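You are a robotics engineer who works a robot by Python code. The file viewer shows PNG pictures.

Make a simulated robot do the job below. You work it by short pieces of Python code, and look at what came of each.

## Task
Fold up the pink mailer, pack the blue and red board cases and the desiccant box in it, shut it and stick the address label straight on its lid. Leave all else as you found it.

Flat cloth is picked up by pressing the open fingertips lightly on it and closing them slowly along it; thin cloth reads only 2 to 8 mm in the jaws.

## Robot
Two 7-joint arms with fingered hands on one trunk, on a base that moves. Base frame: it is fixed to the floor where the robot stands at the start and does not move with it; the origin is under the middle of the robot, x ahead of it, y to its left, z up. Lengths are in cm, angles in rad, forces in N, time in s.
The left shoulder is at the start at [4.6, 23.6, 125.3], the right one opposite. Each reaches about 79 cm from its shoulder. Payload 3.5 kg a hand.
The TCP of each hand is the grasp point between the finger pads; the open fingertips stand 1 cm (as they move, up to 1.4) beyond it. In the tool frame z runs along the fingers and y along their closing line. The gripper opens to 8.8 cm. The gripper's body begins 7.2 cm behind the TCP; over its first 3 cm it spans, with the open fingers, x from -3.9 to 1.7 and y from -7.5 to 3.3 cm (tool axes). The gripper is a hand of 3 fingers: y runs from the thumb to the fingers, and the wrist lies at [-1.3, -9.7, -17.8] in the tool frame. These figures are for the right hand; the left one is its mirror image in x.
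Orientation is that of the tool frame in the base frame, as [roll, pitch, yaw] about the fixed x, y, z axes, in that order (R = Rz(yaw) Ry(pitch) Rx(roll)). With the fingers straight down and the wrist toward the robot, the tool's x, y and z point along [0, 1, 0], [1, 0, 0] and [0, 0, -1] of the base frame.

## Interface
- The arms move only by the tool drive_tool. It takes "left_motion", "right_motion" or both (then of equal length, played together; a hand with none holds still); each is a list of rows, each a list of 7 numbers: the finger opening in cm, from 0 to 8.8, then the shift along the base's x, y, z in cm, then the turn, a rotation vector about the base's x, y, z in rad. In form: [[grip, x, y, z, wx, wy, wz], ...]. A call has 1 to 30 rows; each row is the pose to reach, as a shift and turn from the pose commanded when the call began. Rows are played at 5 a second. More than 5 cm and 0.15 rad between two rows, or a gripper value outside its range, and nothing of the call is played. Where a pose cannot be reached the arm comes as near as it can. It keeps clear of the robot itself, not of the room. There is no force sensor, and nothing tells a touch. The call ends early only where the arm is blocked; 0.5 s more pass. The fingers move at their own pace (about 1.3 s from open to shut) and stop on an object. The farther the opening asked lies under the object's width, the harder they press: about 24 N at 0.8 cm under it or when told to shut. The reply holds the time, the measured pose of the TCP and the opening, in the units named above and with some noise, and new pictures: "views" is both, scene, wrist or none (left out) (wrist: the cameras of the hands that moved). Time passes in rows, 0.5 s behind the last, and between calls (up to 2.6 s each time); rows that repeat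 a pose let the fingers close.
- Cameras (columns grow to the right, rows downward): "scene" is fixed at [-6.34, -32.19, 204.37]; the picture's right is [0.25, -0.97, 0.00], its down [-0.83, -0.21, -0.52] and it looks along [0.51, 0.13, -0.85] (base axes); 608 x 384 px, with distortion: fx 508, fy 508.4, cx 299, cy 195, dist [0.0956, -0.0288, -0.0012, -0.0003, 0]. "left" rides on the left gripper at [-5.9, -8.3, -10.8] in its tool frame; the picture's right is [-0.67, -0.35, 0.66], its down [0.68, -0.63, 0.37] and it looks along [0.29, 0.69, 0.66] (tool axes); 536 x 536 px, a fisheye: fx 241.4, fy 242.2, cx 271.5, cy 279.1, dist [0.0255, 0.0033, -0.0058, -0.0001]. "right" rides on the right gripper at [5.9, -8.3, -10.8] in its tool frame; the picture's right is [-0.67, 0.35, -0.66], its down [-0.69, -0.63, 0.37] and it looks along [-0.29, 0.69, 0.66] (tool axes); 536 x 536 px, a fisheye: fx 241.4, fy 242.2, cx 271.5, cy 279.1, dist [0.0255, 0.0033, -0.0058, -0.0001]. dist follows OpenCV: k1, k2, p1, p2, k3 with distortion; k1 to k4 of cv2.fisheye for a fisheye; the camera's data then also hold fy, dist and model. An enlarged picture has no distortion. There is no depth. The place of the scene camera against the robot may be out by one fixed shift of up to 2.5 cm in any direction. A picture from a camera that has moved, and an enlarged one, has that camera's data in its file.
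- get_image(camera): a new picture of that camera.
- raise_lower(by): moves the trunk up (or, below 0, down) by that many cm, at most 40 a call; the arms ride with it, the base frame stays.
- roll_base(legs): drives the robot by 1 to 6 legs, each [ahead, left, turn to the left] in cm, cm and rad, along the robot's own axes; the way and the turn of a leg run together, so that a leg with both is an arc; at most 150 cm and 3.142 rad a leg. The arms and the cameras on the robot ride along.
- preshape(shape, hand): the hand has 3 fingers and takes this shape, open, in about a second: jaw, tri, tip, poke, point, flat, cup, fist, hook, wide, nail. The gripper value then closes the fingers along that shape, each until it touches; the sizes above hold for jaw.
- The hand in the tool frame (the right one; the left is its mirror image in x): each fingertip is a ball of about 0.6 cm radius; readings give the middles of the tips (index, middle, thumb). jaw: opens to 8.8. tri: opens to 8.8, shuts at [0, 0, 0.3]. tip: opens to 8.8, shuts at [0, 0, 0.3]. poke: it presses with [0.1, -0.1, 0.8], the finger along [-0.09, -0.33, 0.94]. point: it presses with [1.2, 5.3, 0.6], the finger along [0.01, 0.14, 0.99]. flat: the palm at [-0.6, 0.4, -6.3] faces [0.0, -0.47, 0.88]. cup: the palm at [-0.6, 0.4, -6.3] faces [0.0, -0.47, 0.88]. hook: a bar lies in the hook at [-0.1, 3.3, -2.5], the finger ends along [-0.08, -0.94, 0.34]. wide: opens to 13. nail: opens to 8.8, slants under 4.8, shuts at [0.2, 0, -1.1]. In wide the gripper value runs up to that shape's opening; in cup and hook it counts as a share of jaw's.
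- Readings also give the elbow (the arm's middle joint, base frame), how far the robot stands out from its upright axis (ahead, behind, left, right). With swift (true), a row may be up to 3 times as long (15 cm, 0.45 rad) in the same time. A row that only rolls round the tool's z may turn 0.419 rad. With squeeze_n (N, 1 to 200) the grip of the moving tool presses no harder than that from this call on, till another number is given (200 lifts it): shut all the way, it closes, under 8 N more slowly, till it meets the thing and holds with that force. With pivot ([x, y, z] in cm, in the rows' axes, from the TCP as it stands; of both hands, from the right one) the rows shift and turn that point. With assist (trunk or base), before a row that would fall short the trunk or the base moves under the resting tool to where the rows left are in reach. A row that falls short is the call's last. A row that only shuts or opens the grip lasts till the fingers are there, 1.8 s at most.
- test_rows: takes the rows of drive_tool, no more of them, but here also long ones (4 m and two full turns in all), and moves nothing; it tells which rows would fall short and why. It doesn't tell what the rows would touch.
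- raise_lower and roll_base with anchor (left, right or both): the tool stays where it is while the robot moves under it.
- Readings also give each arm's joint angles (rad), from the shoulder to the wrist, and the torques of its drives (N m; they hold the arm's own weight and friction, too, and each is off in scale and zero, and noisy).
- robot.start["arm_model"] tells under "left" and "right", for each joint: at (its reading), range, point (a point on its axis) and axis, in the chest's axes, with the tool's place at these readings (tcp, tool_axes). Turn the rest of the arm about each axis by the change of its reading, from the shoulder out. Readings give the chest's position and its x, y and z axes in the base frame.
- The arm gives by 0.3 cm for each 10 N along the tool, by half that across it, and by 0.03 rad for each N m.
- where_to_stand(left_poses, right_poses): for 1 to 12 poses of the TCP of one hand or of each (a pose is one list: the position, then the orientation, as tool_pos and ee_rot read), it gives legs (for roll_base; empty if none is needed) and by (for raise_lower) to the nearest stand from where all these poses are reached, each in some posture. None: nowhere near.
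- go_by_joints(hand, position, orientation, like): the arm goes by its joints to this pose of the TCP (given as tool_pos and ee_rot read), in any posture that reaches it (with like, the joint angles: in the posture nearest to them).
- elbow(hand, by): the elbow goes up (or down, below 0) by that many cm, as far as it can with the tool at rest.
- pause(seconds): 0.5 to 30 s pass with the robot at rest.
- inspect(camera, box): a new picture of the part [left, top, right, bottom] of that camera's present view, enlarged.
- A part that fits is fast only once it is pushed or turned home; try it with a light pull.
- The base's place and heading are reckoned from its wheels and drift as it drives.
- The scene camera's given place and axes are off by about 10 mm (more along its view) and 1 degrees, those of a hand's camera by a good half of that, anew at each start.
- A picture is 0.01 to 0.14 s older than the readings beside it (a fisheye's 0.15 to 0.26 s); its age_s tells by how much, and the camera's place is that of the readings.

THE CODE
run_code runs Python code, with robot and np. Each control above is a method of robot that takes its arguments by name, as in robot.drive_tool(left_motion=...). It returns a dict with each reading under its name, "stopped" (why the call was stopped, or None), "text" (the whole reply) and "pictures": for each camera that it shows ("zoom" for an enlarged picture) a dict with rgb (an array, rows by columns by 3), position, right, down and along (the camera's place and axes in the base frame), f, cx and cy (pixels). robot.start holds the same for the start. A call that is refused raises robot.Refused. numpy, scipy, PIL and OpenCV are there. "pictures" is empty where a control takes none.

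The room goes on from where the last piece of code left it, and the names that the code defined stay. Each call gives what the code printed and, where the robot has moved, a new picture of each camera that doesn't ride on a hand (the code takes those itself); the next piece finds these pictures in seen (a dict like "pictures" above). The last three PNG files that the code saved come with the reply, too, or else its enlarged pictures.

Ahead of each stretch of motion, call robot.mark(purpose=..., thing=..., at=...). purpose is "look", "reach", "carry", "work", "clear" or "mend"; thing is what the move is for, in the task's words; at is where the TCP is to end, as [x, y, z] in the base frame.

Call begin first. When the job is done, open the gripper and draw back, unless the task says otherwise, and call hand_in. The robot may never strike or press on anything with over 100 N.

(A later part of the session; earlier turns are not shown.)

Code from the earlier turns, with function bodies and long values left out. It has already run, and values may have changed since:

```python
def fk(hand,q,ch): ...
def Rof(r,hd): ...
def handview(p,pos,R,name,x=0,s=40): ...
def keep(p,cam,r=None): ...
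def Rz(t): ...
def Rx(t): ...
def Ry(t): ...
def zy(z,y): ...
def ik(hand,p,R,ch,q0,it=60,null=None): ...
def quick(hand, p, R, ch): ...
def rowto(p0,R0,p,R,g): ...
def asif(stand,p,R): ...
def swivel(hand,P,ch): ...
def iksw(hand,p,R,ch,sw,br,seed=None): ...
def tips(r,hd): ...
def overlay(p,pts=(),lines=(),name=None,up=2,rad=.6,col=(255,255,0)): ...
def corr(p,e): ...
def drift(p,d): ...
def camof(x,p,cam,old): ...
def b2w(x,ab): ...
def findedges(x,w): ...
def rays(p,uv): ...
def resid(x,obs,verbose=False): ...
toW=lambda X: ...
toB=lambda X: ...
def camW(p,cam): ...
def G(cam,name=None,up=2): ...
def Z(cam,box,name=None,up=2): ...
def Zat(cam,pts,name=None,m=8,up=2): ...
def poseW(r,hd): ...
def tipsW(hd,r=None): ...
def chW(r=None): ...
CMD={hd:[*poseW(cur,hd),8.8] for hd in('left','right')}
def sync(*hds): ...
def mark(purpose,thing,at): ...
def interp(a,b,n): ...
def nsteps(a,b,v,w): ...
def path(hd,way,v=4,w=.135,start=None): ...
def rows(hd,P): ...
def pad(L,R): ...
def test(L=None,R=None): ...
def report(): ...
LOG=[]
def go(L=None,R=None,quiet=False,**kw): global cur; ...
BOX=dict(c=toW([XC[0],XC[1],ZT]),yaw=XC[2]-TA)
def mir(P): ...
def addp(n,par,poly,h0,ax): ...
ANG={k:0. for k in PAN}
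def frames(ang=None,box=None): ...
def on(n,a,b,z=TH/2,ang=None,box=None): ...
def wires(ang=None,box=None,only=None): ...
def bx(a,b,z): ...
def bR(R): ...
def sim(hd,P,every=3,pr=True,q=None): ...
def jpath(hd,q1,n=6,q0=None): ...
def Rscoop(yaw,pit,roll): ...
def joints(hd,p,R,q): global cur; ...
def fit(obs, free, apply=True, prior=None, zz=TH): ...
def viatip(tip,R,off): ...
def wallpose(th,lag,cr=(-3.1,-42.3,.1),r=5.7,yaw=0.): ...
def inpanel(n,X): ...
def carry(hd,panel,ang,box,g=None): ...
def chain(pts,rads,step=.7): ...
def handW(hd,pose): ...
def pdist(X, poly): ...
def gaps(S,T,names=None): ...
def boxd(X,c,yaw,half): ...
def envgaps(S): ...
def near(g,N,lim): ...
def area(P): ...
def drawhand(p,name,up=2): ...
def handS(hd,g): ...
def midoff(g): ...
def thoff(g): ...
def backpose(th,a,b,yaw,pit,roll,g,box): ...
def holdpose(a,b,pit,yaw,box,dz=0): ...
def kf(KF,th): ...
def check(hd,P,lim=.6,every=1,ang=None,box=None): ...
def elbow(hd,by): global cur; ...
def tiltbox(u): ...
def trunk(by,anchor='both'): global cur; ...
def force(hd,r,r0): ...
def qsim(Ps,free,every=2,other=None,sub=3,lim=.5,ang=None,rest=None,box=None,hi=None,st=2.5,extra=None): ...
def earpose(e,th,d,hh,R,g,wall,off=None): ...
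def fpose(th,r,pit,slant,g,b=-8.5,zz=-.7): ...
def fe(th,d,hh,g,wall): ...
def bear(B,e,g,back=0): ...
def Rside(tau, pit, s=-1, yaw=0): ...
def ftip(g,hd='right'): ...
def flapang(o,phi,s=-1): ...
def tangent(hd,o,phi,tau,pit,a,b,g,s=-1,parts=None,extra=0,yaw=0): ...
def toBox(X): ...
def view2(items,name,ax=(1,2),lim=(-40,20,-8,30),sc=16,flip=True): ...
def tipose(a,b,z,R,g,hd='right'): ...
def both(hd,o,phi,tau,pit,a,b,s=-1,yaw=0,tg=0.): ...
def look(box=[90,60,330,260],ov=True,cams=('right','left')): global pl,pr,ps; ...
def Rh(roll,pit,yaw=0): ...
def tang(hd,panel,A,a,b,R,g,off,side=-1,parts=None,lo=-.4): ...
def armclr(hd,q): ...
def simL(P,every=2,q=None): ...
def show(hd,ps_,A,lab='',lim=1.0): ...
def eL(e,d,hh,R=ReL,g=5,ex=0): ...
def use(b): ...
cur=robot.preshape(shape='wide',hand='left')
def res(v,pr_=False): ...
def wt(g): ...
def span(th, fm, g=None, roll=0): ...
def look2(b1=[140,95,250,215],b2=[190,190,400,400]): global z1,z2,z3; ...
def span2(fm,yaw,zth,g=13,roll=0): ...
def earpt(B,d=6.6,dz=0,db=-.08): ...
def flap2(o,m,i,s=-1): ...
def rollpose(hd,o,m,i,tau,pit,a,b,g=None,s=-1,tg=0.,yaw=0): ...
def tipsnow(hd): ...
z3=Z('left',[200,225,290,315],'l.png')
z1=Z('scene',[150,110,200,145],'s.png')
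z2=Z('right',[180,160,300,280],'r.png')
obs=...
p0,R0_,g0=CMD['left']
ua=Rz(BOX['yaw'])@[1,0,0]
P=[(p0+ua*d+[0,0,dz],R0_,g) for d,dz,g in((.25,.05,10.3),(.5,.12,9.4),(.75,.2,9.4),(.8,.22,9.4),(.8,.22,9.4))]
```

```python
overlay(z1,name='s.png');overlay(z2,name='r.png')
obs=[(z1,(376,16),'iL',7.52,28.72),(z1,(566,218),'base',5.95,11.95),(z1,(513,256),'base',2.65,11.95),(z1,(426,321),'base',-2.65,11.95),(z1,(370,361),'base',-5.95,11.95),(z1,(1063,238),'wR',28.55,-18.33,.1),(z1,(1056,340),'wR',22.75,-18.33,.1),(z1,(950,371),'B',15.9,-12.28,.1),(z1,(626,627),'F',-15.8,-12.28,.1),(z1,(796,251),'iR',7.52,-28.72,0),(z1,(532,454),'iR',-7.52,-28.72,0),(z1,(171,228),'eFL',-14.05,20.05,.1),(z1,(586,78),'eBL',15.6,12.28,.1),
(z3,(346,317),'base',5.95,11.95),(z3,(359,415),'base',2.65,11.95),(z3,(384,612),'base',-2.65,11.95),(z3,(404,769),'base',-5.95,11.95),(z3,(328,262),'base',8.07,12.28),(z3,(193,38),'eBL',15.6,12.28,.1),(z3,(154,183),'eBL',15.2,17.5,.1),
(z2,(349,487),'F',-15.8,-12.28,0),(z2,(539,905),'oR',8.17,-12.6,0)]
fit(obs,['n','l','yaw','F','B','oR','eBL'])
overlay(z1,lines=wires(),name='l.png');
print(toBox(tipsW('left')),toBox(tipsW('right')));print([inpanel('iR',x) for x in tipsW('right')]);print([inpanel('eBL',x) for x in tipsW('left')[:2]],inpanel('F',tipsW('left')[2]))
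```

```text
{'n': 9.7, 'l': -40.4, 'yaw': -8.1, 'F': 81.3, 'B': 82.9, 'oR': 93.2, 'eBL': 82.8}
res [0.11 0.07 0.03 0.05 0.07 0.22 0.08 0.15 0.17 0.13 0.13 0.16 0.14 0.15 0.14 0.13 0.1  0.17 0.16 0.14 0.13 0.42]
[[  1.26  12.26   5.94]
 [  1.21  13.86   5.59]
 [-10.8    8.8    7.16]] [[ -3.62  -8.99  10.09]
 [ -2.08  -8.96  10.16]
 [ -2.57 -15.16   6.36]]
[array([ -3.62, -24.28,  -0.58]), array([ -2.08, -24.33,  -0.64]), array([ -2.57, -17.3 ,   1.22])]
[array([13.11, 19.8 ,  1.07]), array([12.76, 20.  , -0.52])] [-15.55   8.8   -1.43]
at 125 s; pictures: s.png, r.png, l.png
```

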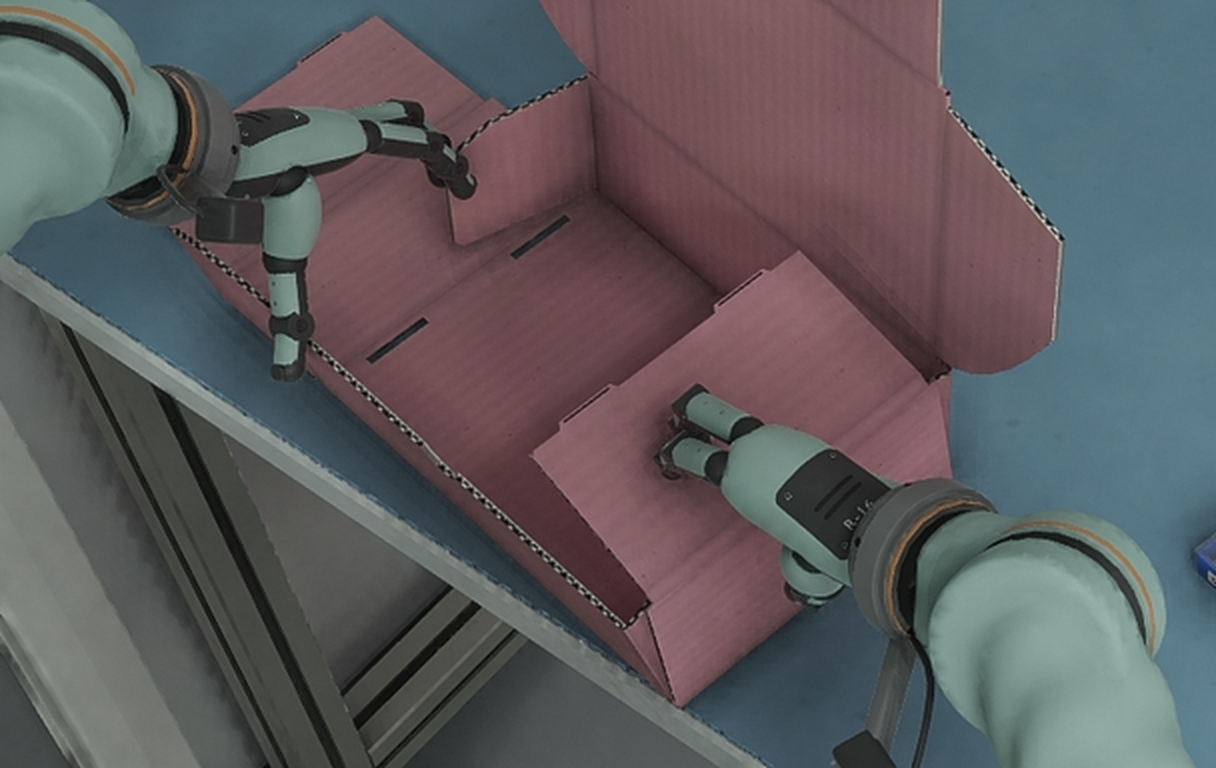

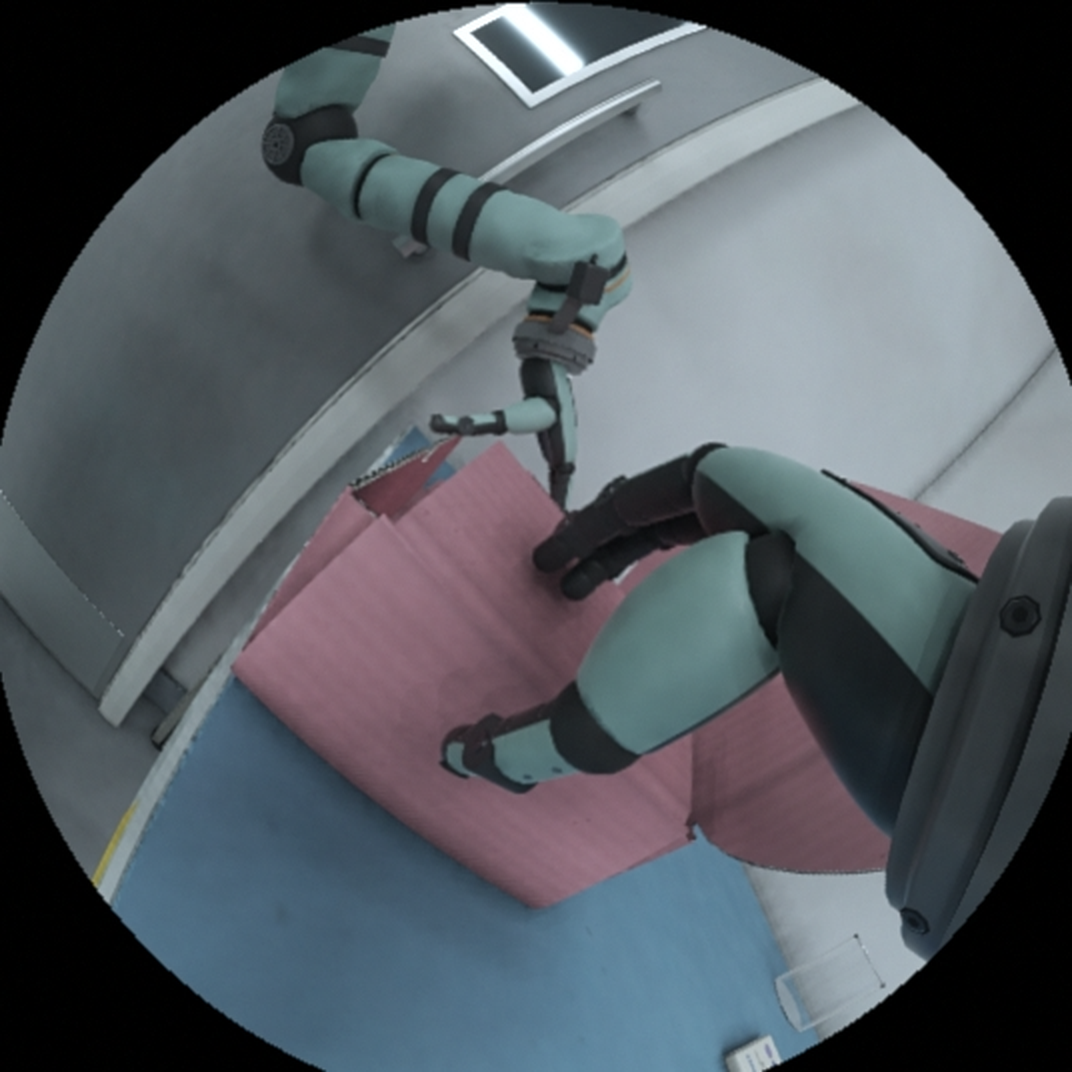

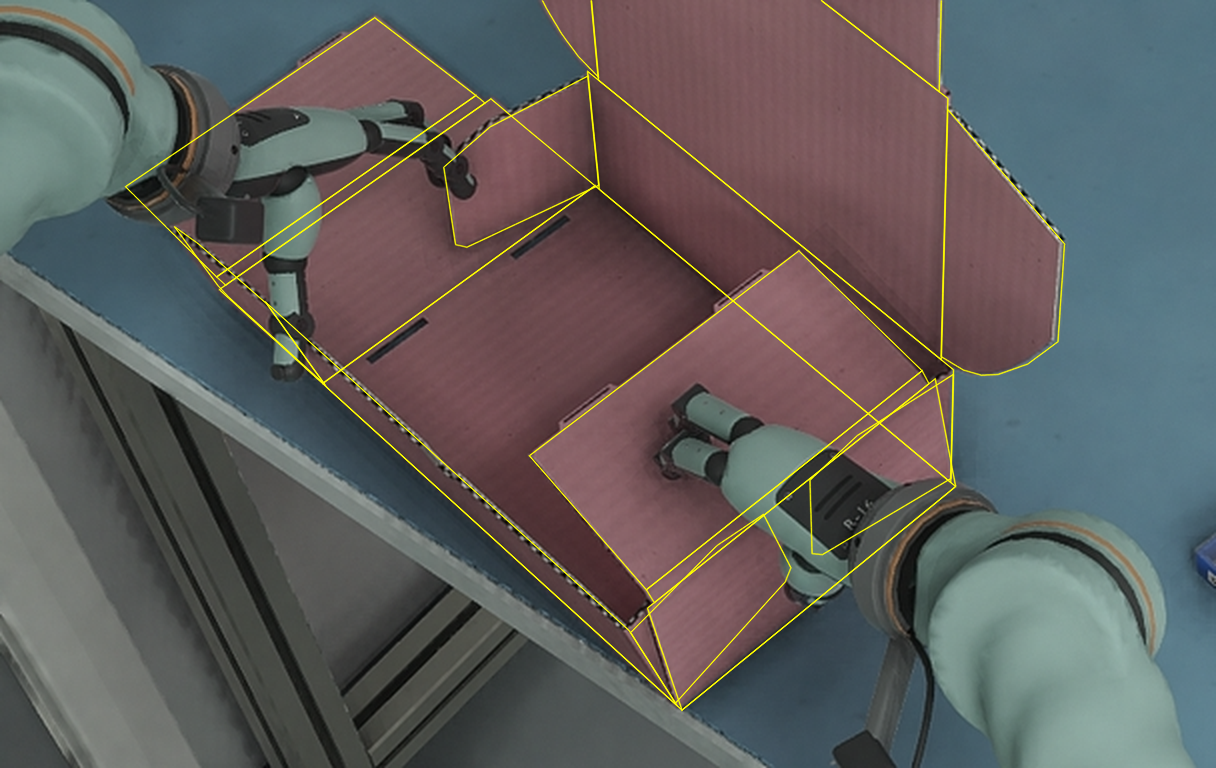

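```python
ANG.update(eFR=100,eBR=100)
KS=[(90.5,32,52,29,3,24.45,4.8),(90,36,62,24,3,24.55,3.7),(90,42,76,15,2,24.7,3.7),(90,50,88,9,1,25.4,3.7),(90,57,94,6,0,26.6,3.7)]
PS=[rollpose('right',o,m,i,tau,pit,-2.85,b,g) for o,m,i,tau,pit,b,g in KS]
for k,q_ in zip(KS,PS): show('right',q_,flap2(*k[:3]),k[:3],.9)
view2([([('right',p_)],flap2(*k[:3])) for k,p_ in zip(KS,PS)]+[([('right',(*poseW(cur,'right'),6.2))],{})],'v.png',sc=18,lim=(-28,0,-1,19))
sim('right',path('right',PS),2);
```

```text
(90.5, 32, 52) g 4.8 tcp [ -3.1 -11.7   8.4] tip [-2.8 -8.9  9.6] th [ -3.1 -14.2   6.8] iR/index 0.0 |  hands 16.3
(90, 36, 62) g 3.7 tcp [ -3.1 -11.1   8.1] tip [-2.8 -8.7  8.8] th [ -3.1 -13.3   6.9] oR/thumb 0.0 mR/thumb 0.6 iR/index 0.0 |  hands 15.9
(90, 42, 76) g 3.7 tcp [ -3.1 -11.1   7.1] tip [-2.9 -8.7  7.4] th [ -3.1 -13.5   6.3] oR/thumb 0.2 iR/index 0.0 |  hands 15.4
(90, 50, 88) g 3.7 tcp [ -3.1 -11.1   5.6] tip [-2.9 -8.7  5.7] th [ -3.1 -13.6   5. ] oR/thumb 0.3 iR/index 0.0 |  hands 15.4
(90, 57, 94) g 3.7 tcp [ -3.  -11.2   4. ] tip [-2.8 -8.7  3.9] th [ -3.  -13.7   3.5] oR/thumb 0.4 mR/thenar 0.6 iR/index 0.0 |  hands 15.9
  1 [ 0.48  0.66 -0.56  1.94  1.39 -0.93 -0.21] err 0.0 0.00 elb [-12. -91.  16.] wr [  3. -67.  20.]
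  3 [ 0.57  0.67 -0.63  1.92  1.36 -1.09 -0.03] err 0.0 0.00 elb [ -9. -90.  17.] wr [  4. -65.  22.]
  5 [ 0.65  0.64 -0.71  1.82  1.37 -1.2   0.05] err 0.0 0.00 elb [ -8. -88.  17.] wr [  5. -63.  21.]
at 125 s; pictures: v.png
```

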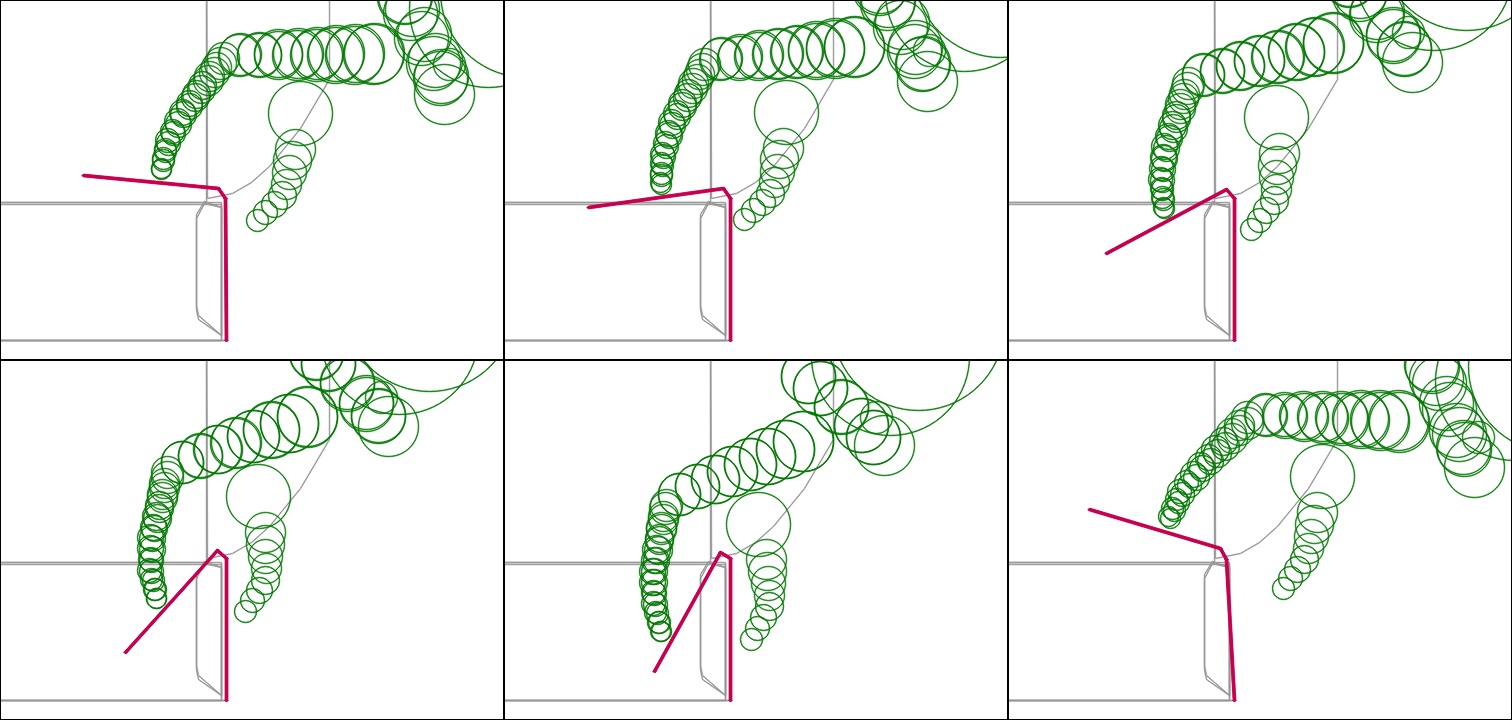

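```python
ub=Rz(BOX['yaw'])@[0,1,0]
PS=[(p-ub*.3,R,g) for p,R,g in PS]
a0=tuple(CMD['right']);P=interp(a0,PS[0],3)+interp(PS[0],PS[1],3)+[PS[1]]
print([round(float(x[2]),2) for x in P])
mark('work','pink mailer (right inner wall)',PS[-1][0])
go(R=P)
print(cur['right_fingertips'],toBox(tipsW('right')))
ANG.update(flap2(88,36,62))
look2(b2=[300,100,536,380]);overlay(z3,lines=wires(),name='l.png');overlay(z2,lines=wires(),pts=tipsW('right'),name='r.png');
```

```text
[5.6, 5.2, 4.8, 4.43, 4.07, 3.7, 3.7]
  msg ["right joints allow a turn about the tool's z of: [1.396, -4.189]"]
t 126.1
  left W [  6.56 -29.21   5.76] err [0.23 0.   0.17] [ 0.   0.  -0.2] open 12.29 elb [-29. -18.  14.] 
     q [0.536, 0.463, -0.293, 1.772, 1.089, -1.641, 1.082] tq [9.54, 2.78, 1.58, 2.69, -0.1, 0.1, 0.03]
  right W [  5.09 -51.32   8.06] err [ 0.02 -0.13 -0.  ] [ 0.2  0.  -0.1] open 3.76 elb [-12. -91.  15.] 
     q [0.463, 0.663, -0.543, 1.957, 1.388, -0.942, -0.206] tq [5.93, 5.16, 2.9, 2.7, 0.01, -0.18, -0.08]
[[0.48, 2.47, 0.34], [-0.8, 2.28, 0.16], [0.0, -2.51, 0.29]] [[ -3.48  -9.08   8.74]
 [ -2.21  -9.36   8.89]
 [ -3.01 -13.65   6.77]]
at 126 s; pictures: scene, s.png, l.png, r.png
```

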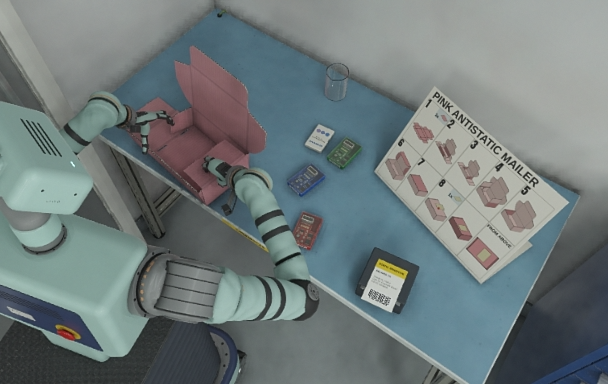

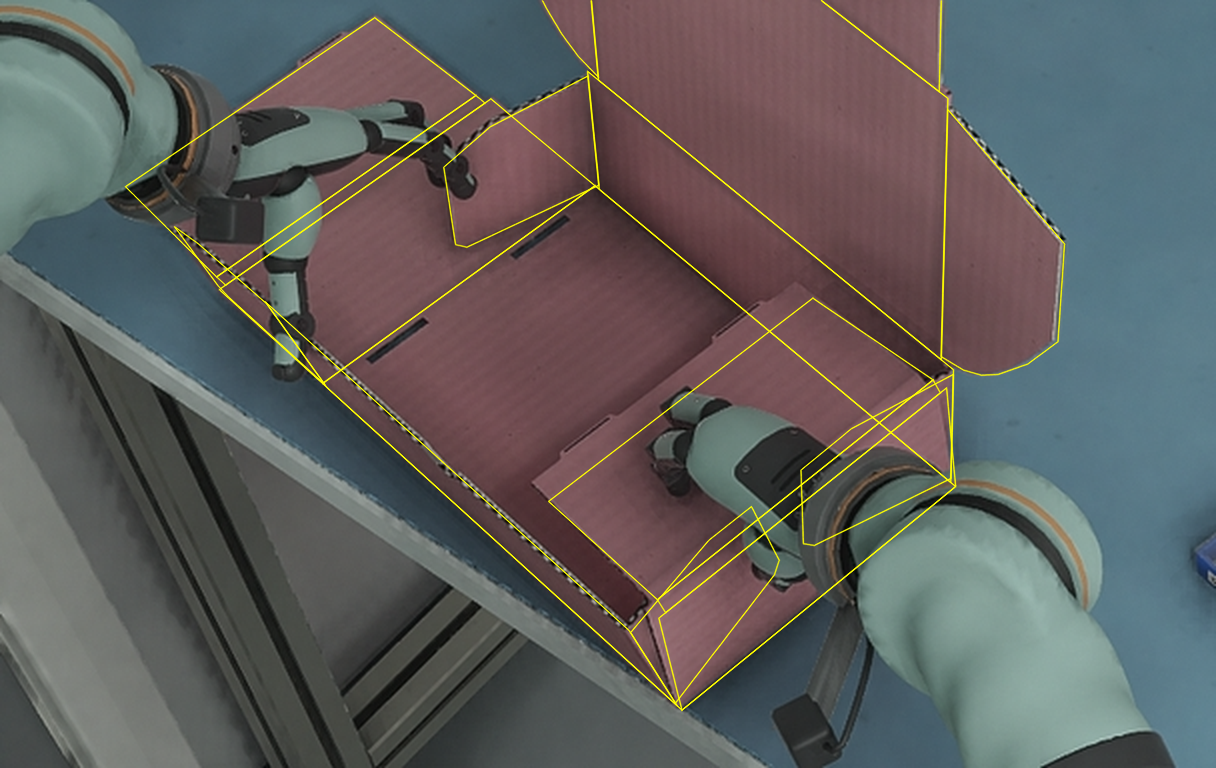

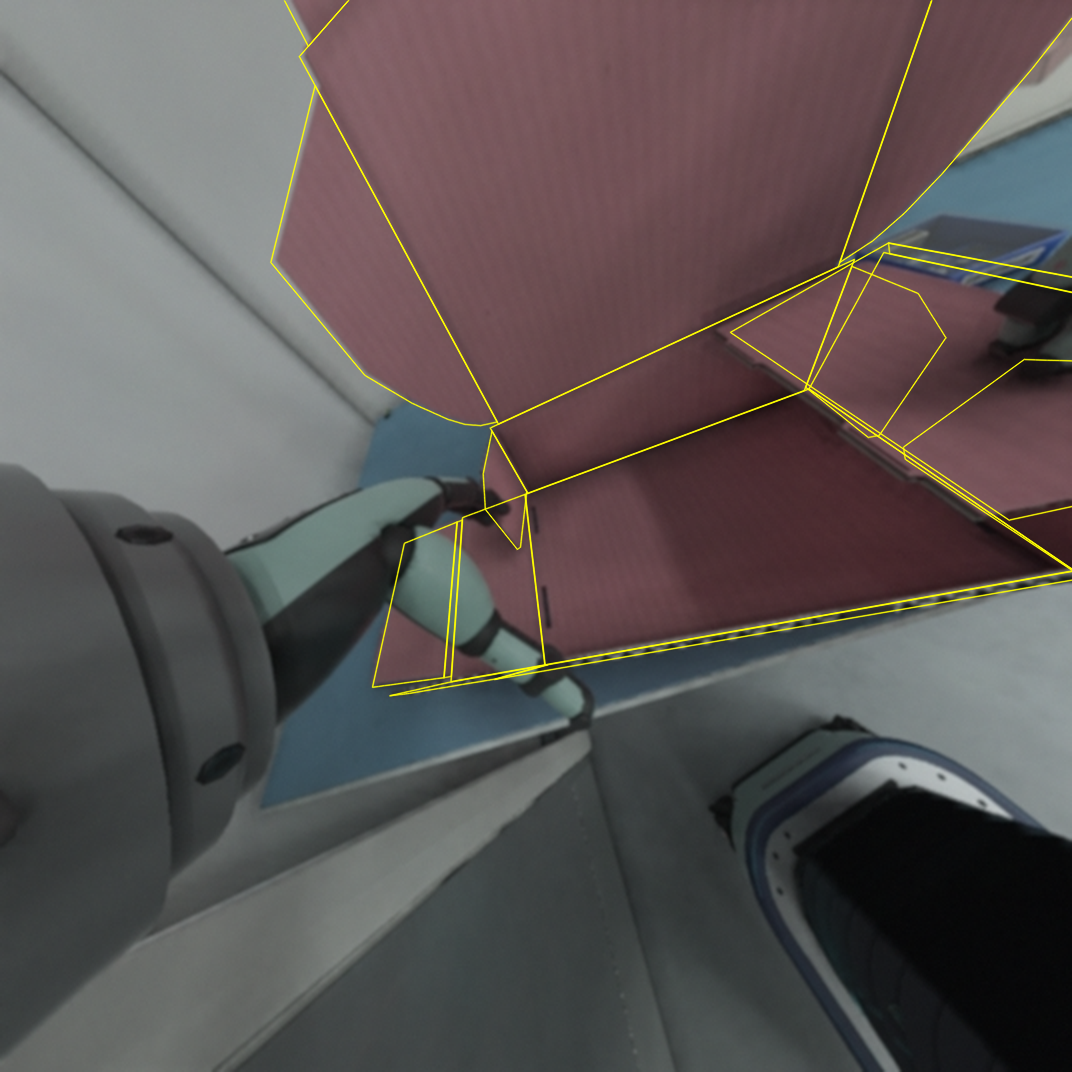

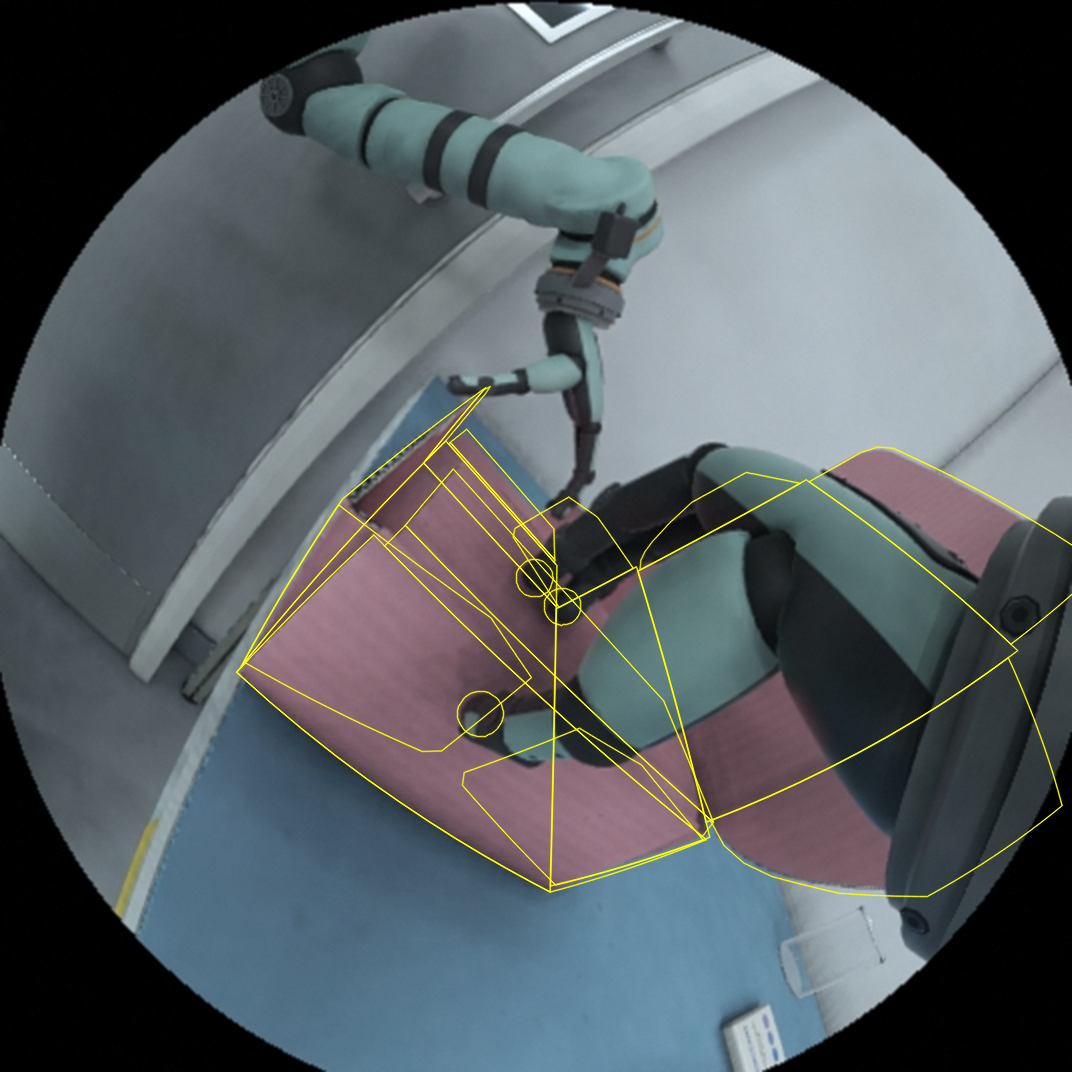

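```python
P=path('right',[(p+ub*.1,R,g) for p,R,g in PS[2:]],v=.6);print(len(P))
go(R=P)
print(cur['right_fingertips'],toBox(tipsW('right')))
ANG.update(flap2(88,57,94),eFR=90,eBR=90)
def look3(b1=[170,120,250,215],b2=[330,170,536,376],b3=[80,190,380,490],ov=True):
    global z1,z2,z3
    z1=Z('scene',b1);z3=Z('left',b2);z2=Z('right',b3);L_=wires() if ov else []
    overlay(z1,lines=L_,name='s.png');overlay(z3,lines=L_,name='l.png');overlay(z2,lines=L_,name='r.png')
look3(b2=[350,190,490,330])
```

```text
8
  msg ["right joints allow a turn about the tool's z of: [1.745, -4.189]"]
t 128.2
  left W [  6.58 -29.15   5.76] err [0.25 0.06 0.17] [ 0.   0.  -0.2] open 12.28 elb [-29. -18.  14.] 
     q [0.538, 0.463, -0.295, 1.772, 1.089, -1.642, 1.086] tq [8.99, 3.12, 1.5, 3.12, -0.18, -0.1, 0.0]
  right W [  5.08 -50.93   4.36] err [-0.    0.29  0.4 ] [ 0.7 -0.5 -0.2] open 3.88 elb [ -8. -88.  17.] 
     q [0.642, 0.641, -0.702, 1.847, 1.356, -1.203, 0.065] tq [2.05, 8.23, -0.47, 0.36, -0.29, -2.16, -0.25]
[[0.57, 2.59, 0.24], [-0.89, 2.68, 0.3], [0.0, -2.51, 0.29]] [[ -3.65  -8.49   4.42]
 [ -2.19  -8.4    4.39]
 [ -3.1  -13.55   3.78]]
at 128 s; pictures: scene, s.png, l.png, r.png
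```

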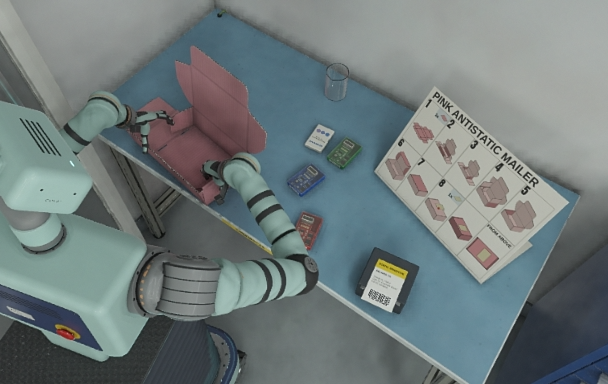

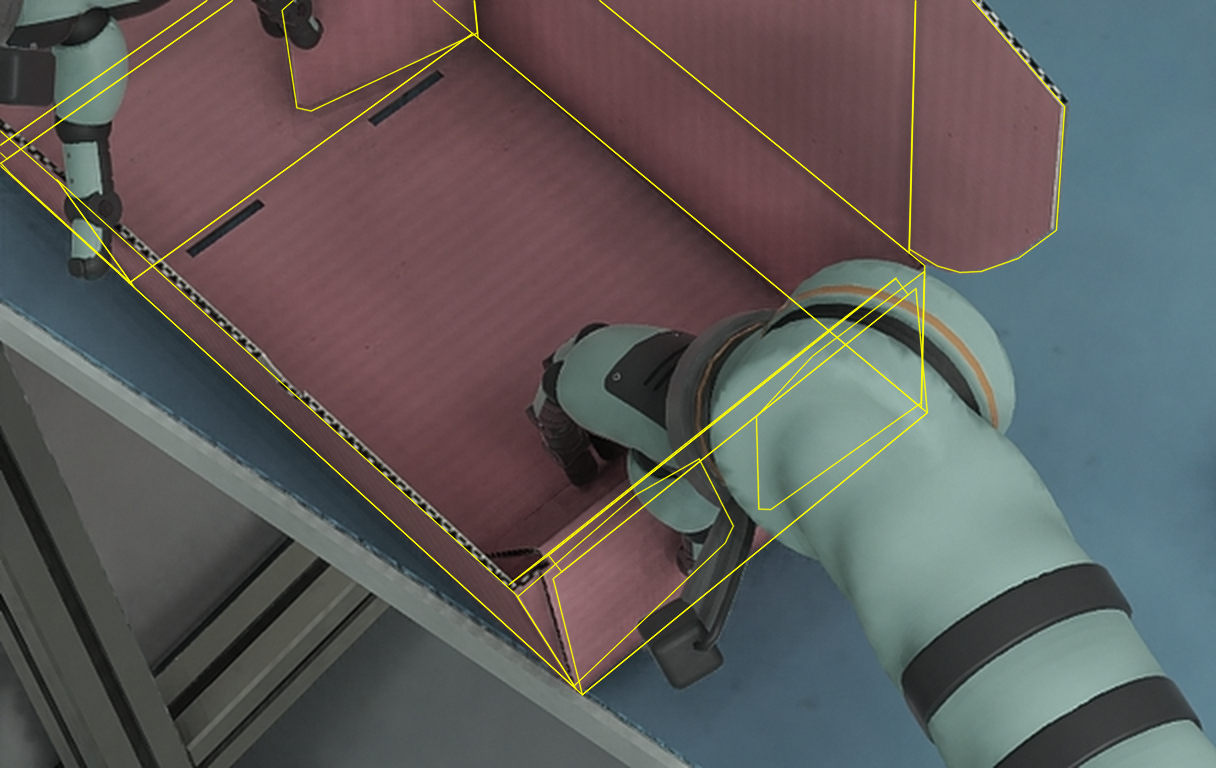

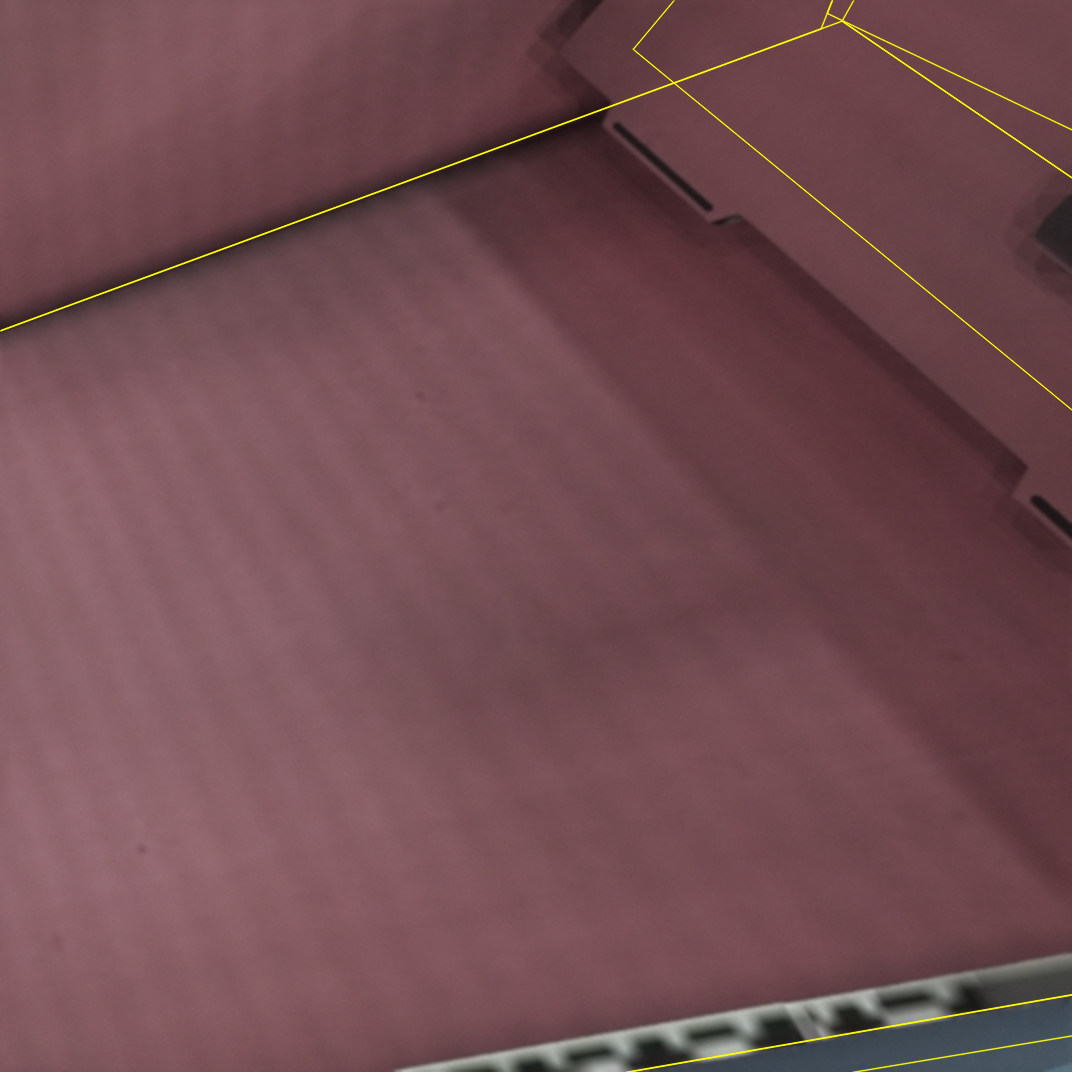

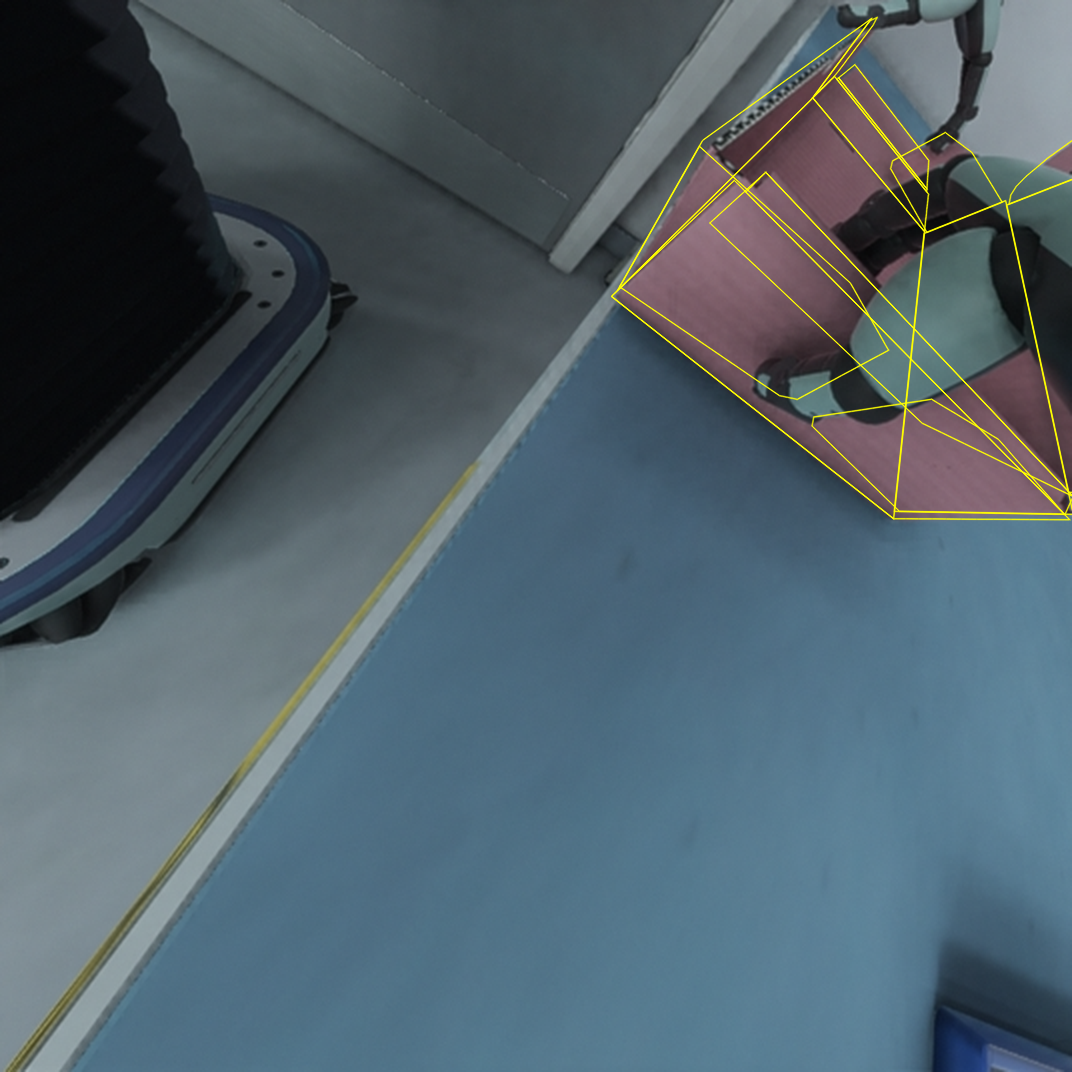

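```python
z1=Z('scene',[196,172,222,202],'s.png');z2=Z('right',[170,215,260,305],'r.png');z3=Z('left',[380,130,536,330],'l.png');print(force('right',cur,LOG[-2]))
```

```text
[2.29 6.74 6.8 ]
at 128 s; pictures: s.png, r.png, l.png
```

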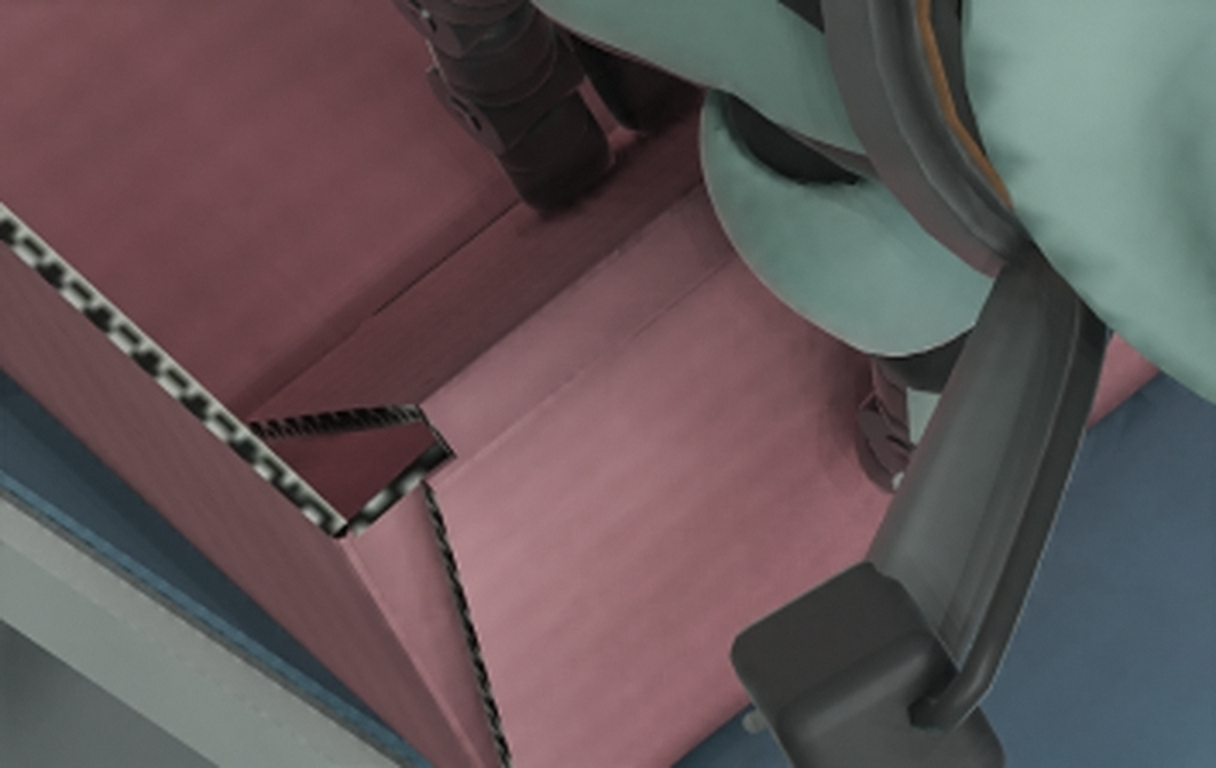

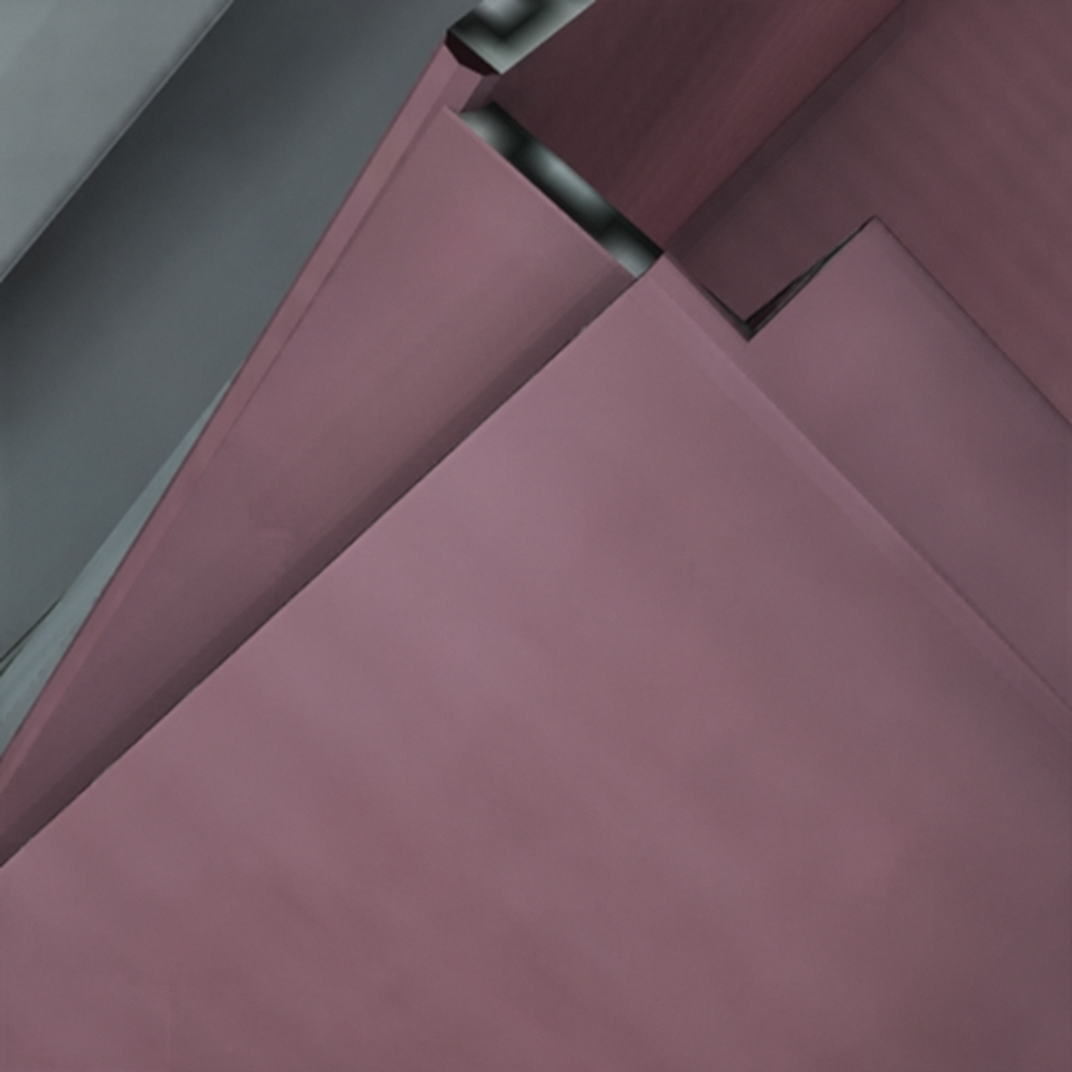

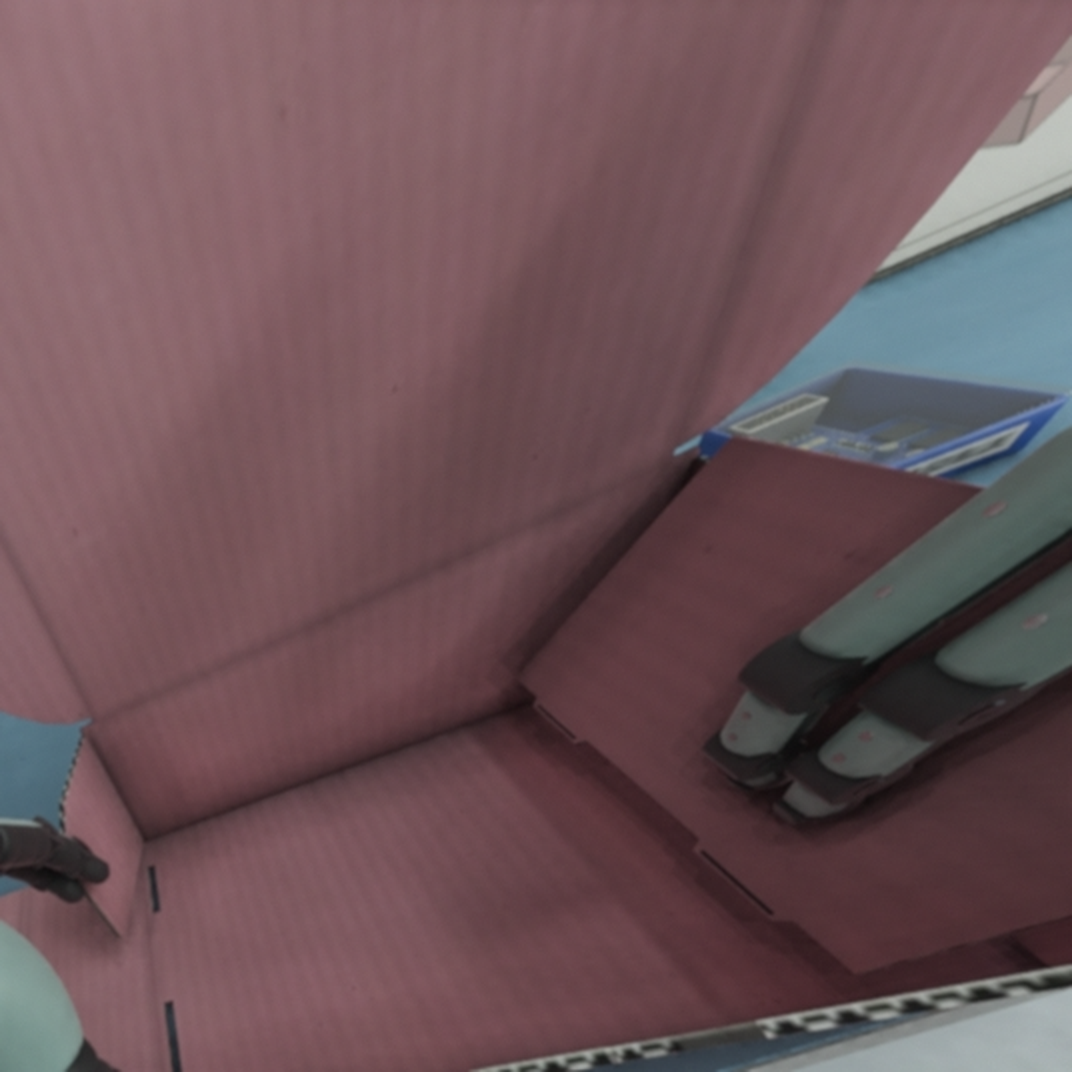

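```python
obs=[(z1,(425,484),'oR',-8.17,-20.45,0),(z1,(455,455),'mR',-7.8,-20.45,0),(z1,(420,405),'mR',-7.8,-21.15,0),(z1,(343,538),'F',-15.8,-12.28,0),
(z2,(665,255),'oR',-8.17,-20.45,0),(z2,(750,340),'mR',-7.8,-20.45,0),(z2,(877,217),'mR',-7.8,-21.15,0),(z2,(446,37),'F',-15.8,-12.28,0),
(z3,(522,680),'iR',7.52,-28.72,0),(z3,(856,972),'iR',-7.52,-28.72,0),(z3,(733,437),'iR',7.8,-21.15,0),(z3,(146,838),'base',8.07,12.28),(z3,(152,867),'base',5.95,11.95),(z3,(170,1003),'base',-2.65,11.95)]
B0={**BOX,'c':BOX['c'].copy()};A0_=dict(ANG)
fit(obs,['F','oR','mR','iR'])
overlay(z1,lines=wires(),name='s.png');overlay(z2,lines=wires(),name='r.png');overlay(z3,lines=wires(),pts=tipsW('right'),name='l.png')
print([toBox(on(n,0,-b)).round(2) for n,b in(('oR',20.45),('mR',21.15),('iR',28.72))]);print([inpanel('iR',x) for x in tipsW('right')])
```

```text
{'F': 83.3, 'oR': 91.1, 'mR': 61.3, 'iR': 82.2}
res [0.17 0.1  0.05 0.13 0.11 0.16 0.18 0.1  0.04 0.21 0.04 0.48 0.18 0.21]
[array([ -0.  , -12.47,   7.95]), array([ -0.  , -11.84,   8.29]), array([-0.  , -7.43,  2.11])]
[array([ -3.65, -26.22,  -0.39]), array([ -2.19, -26.3 ,  -0.44]), array([ -3.1 , -23.82,   4.11])]
at 128 s; pictures: s.png, r.png, l.png
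```

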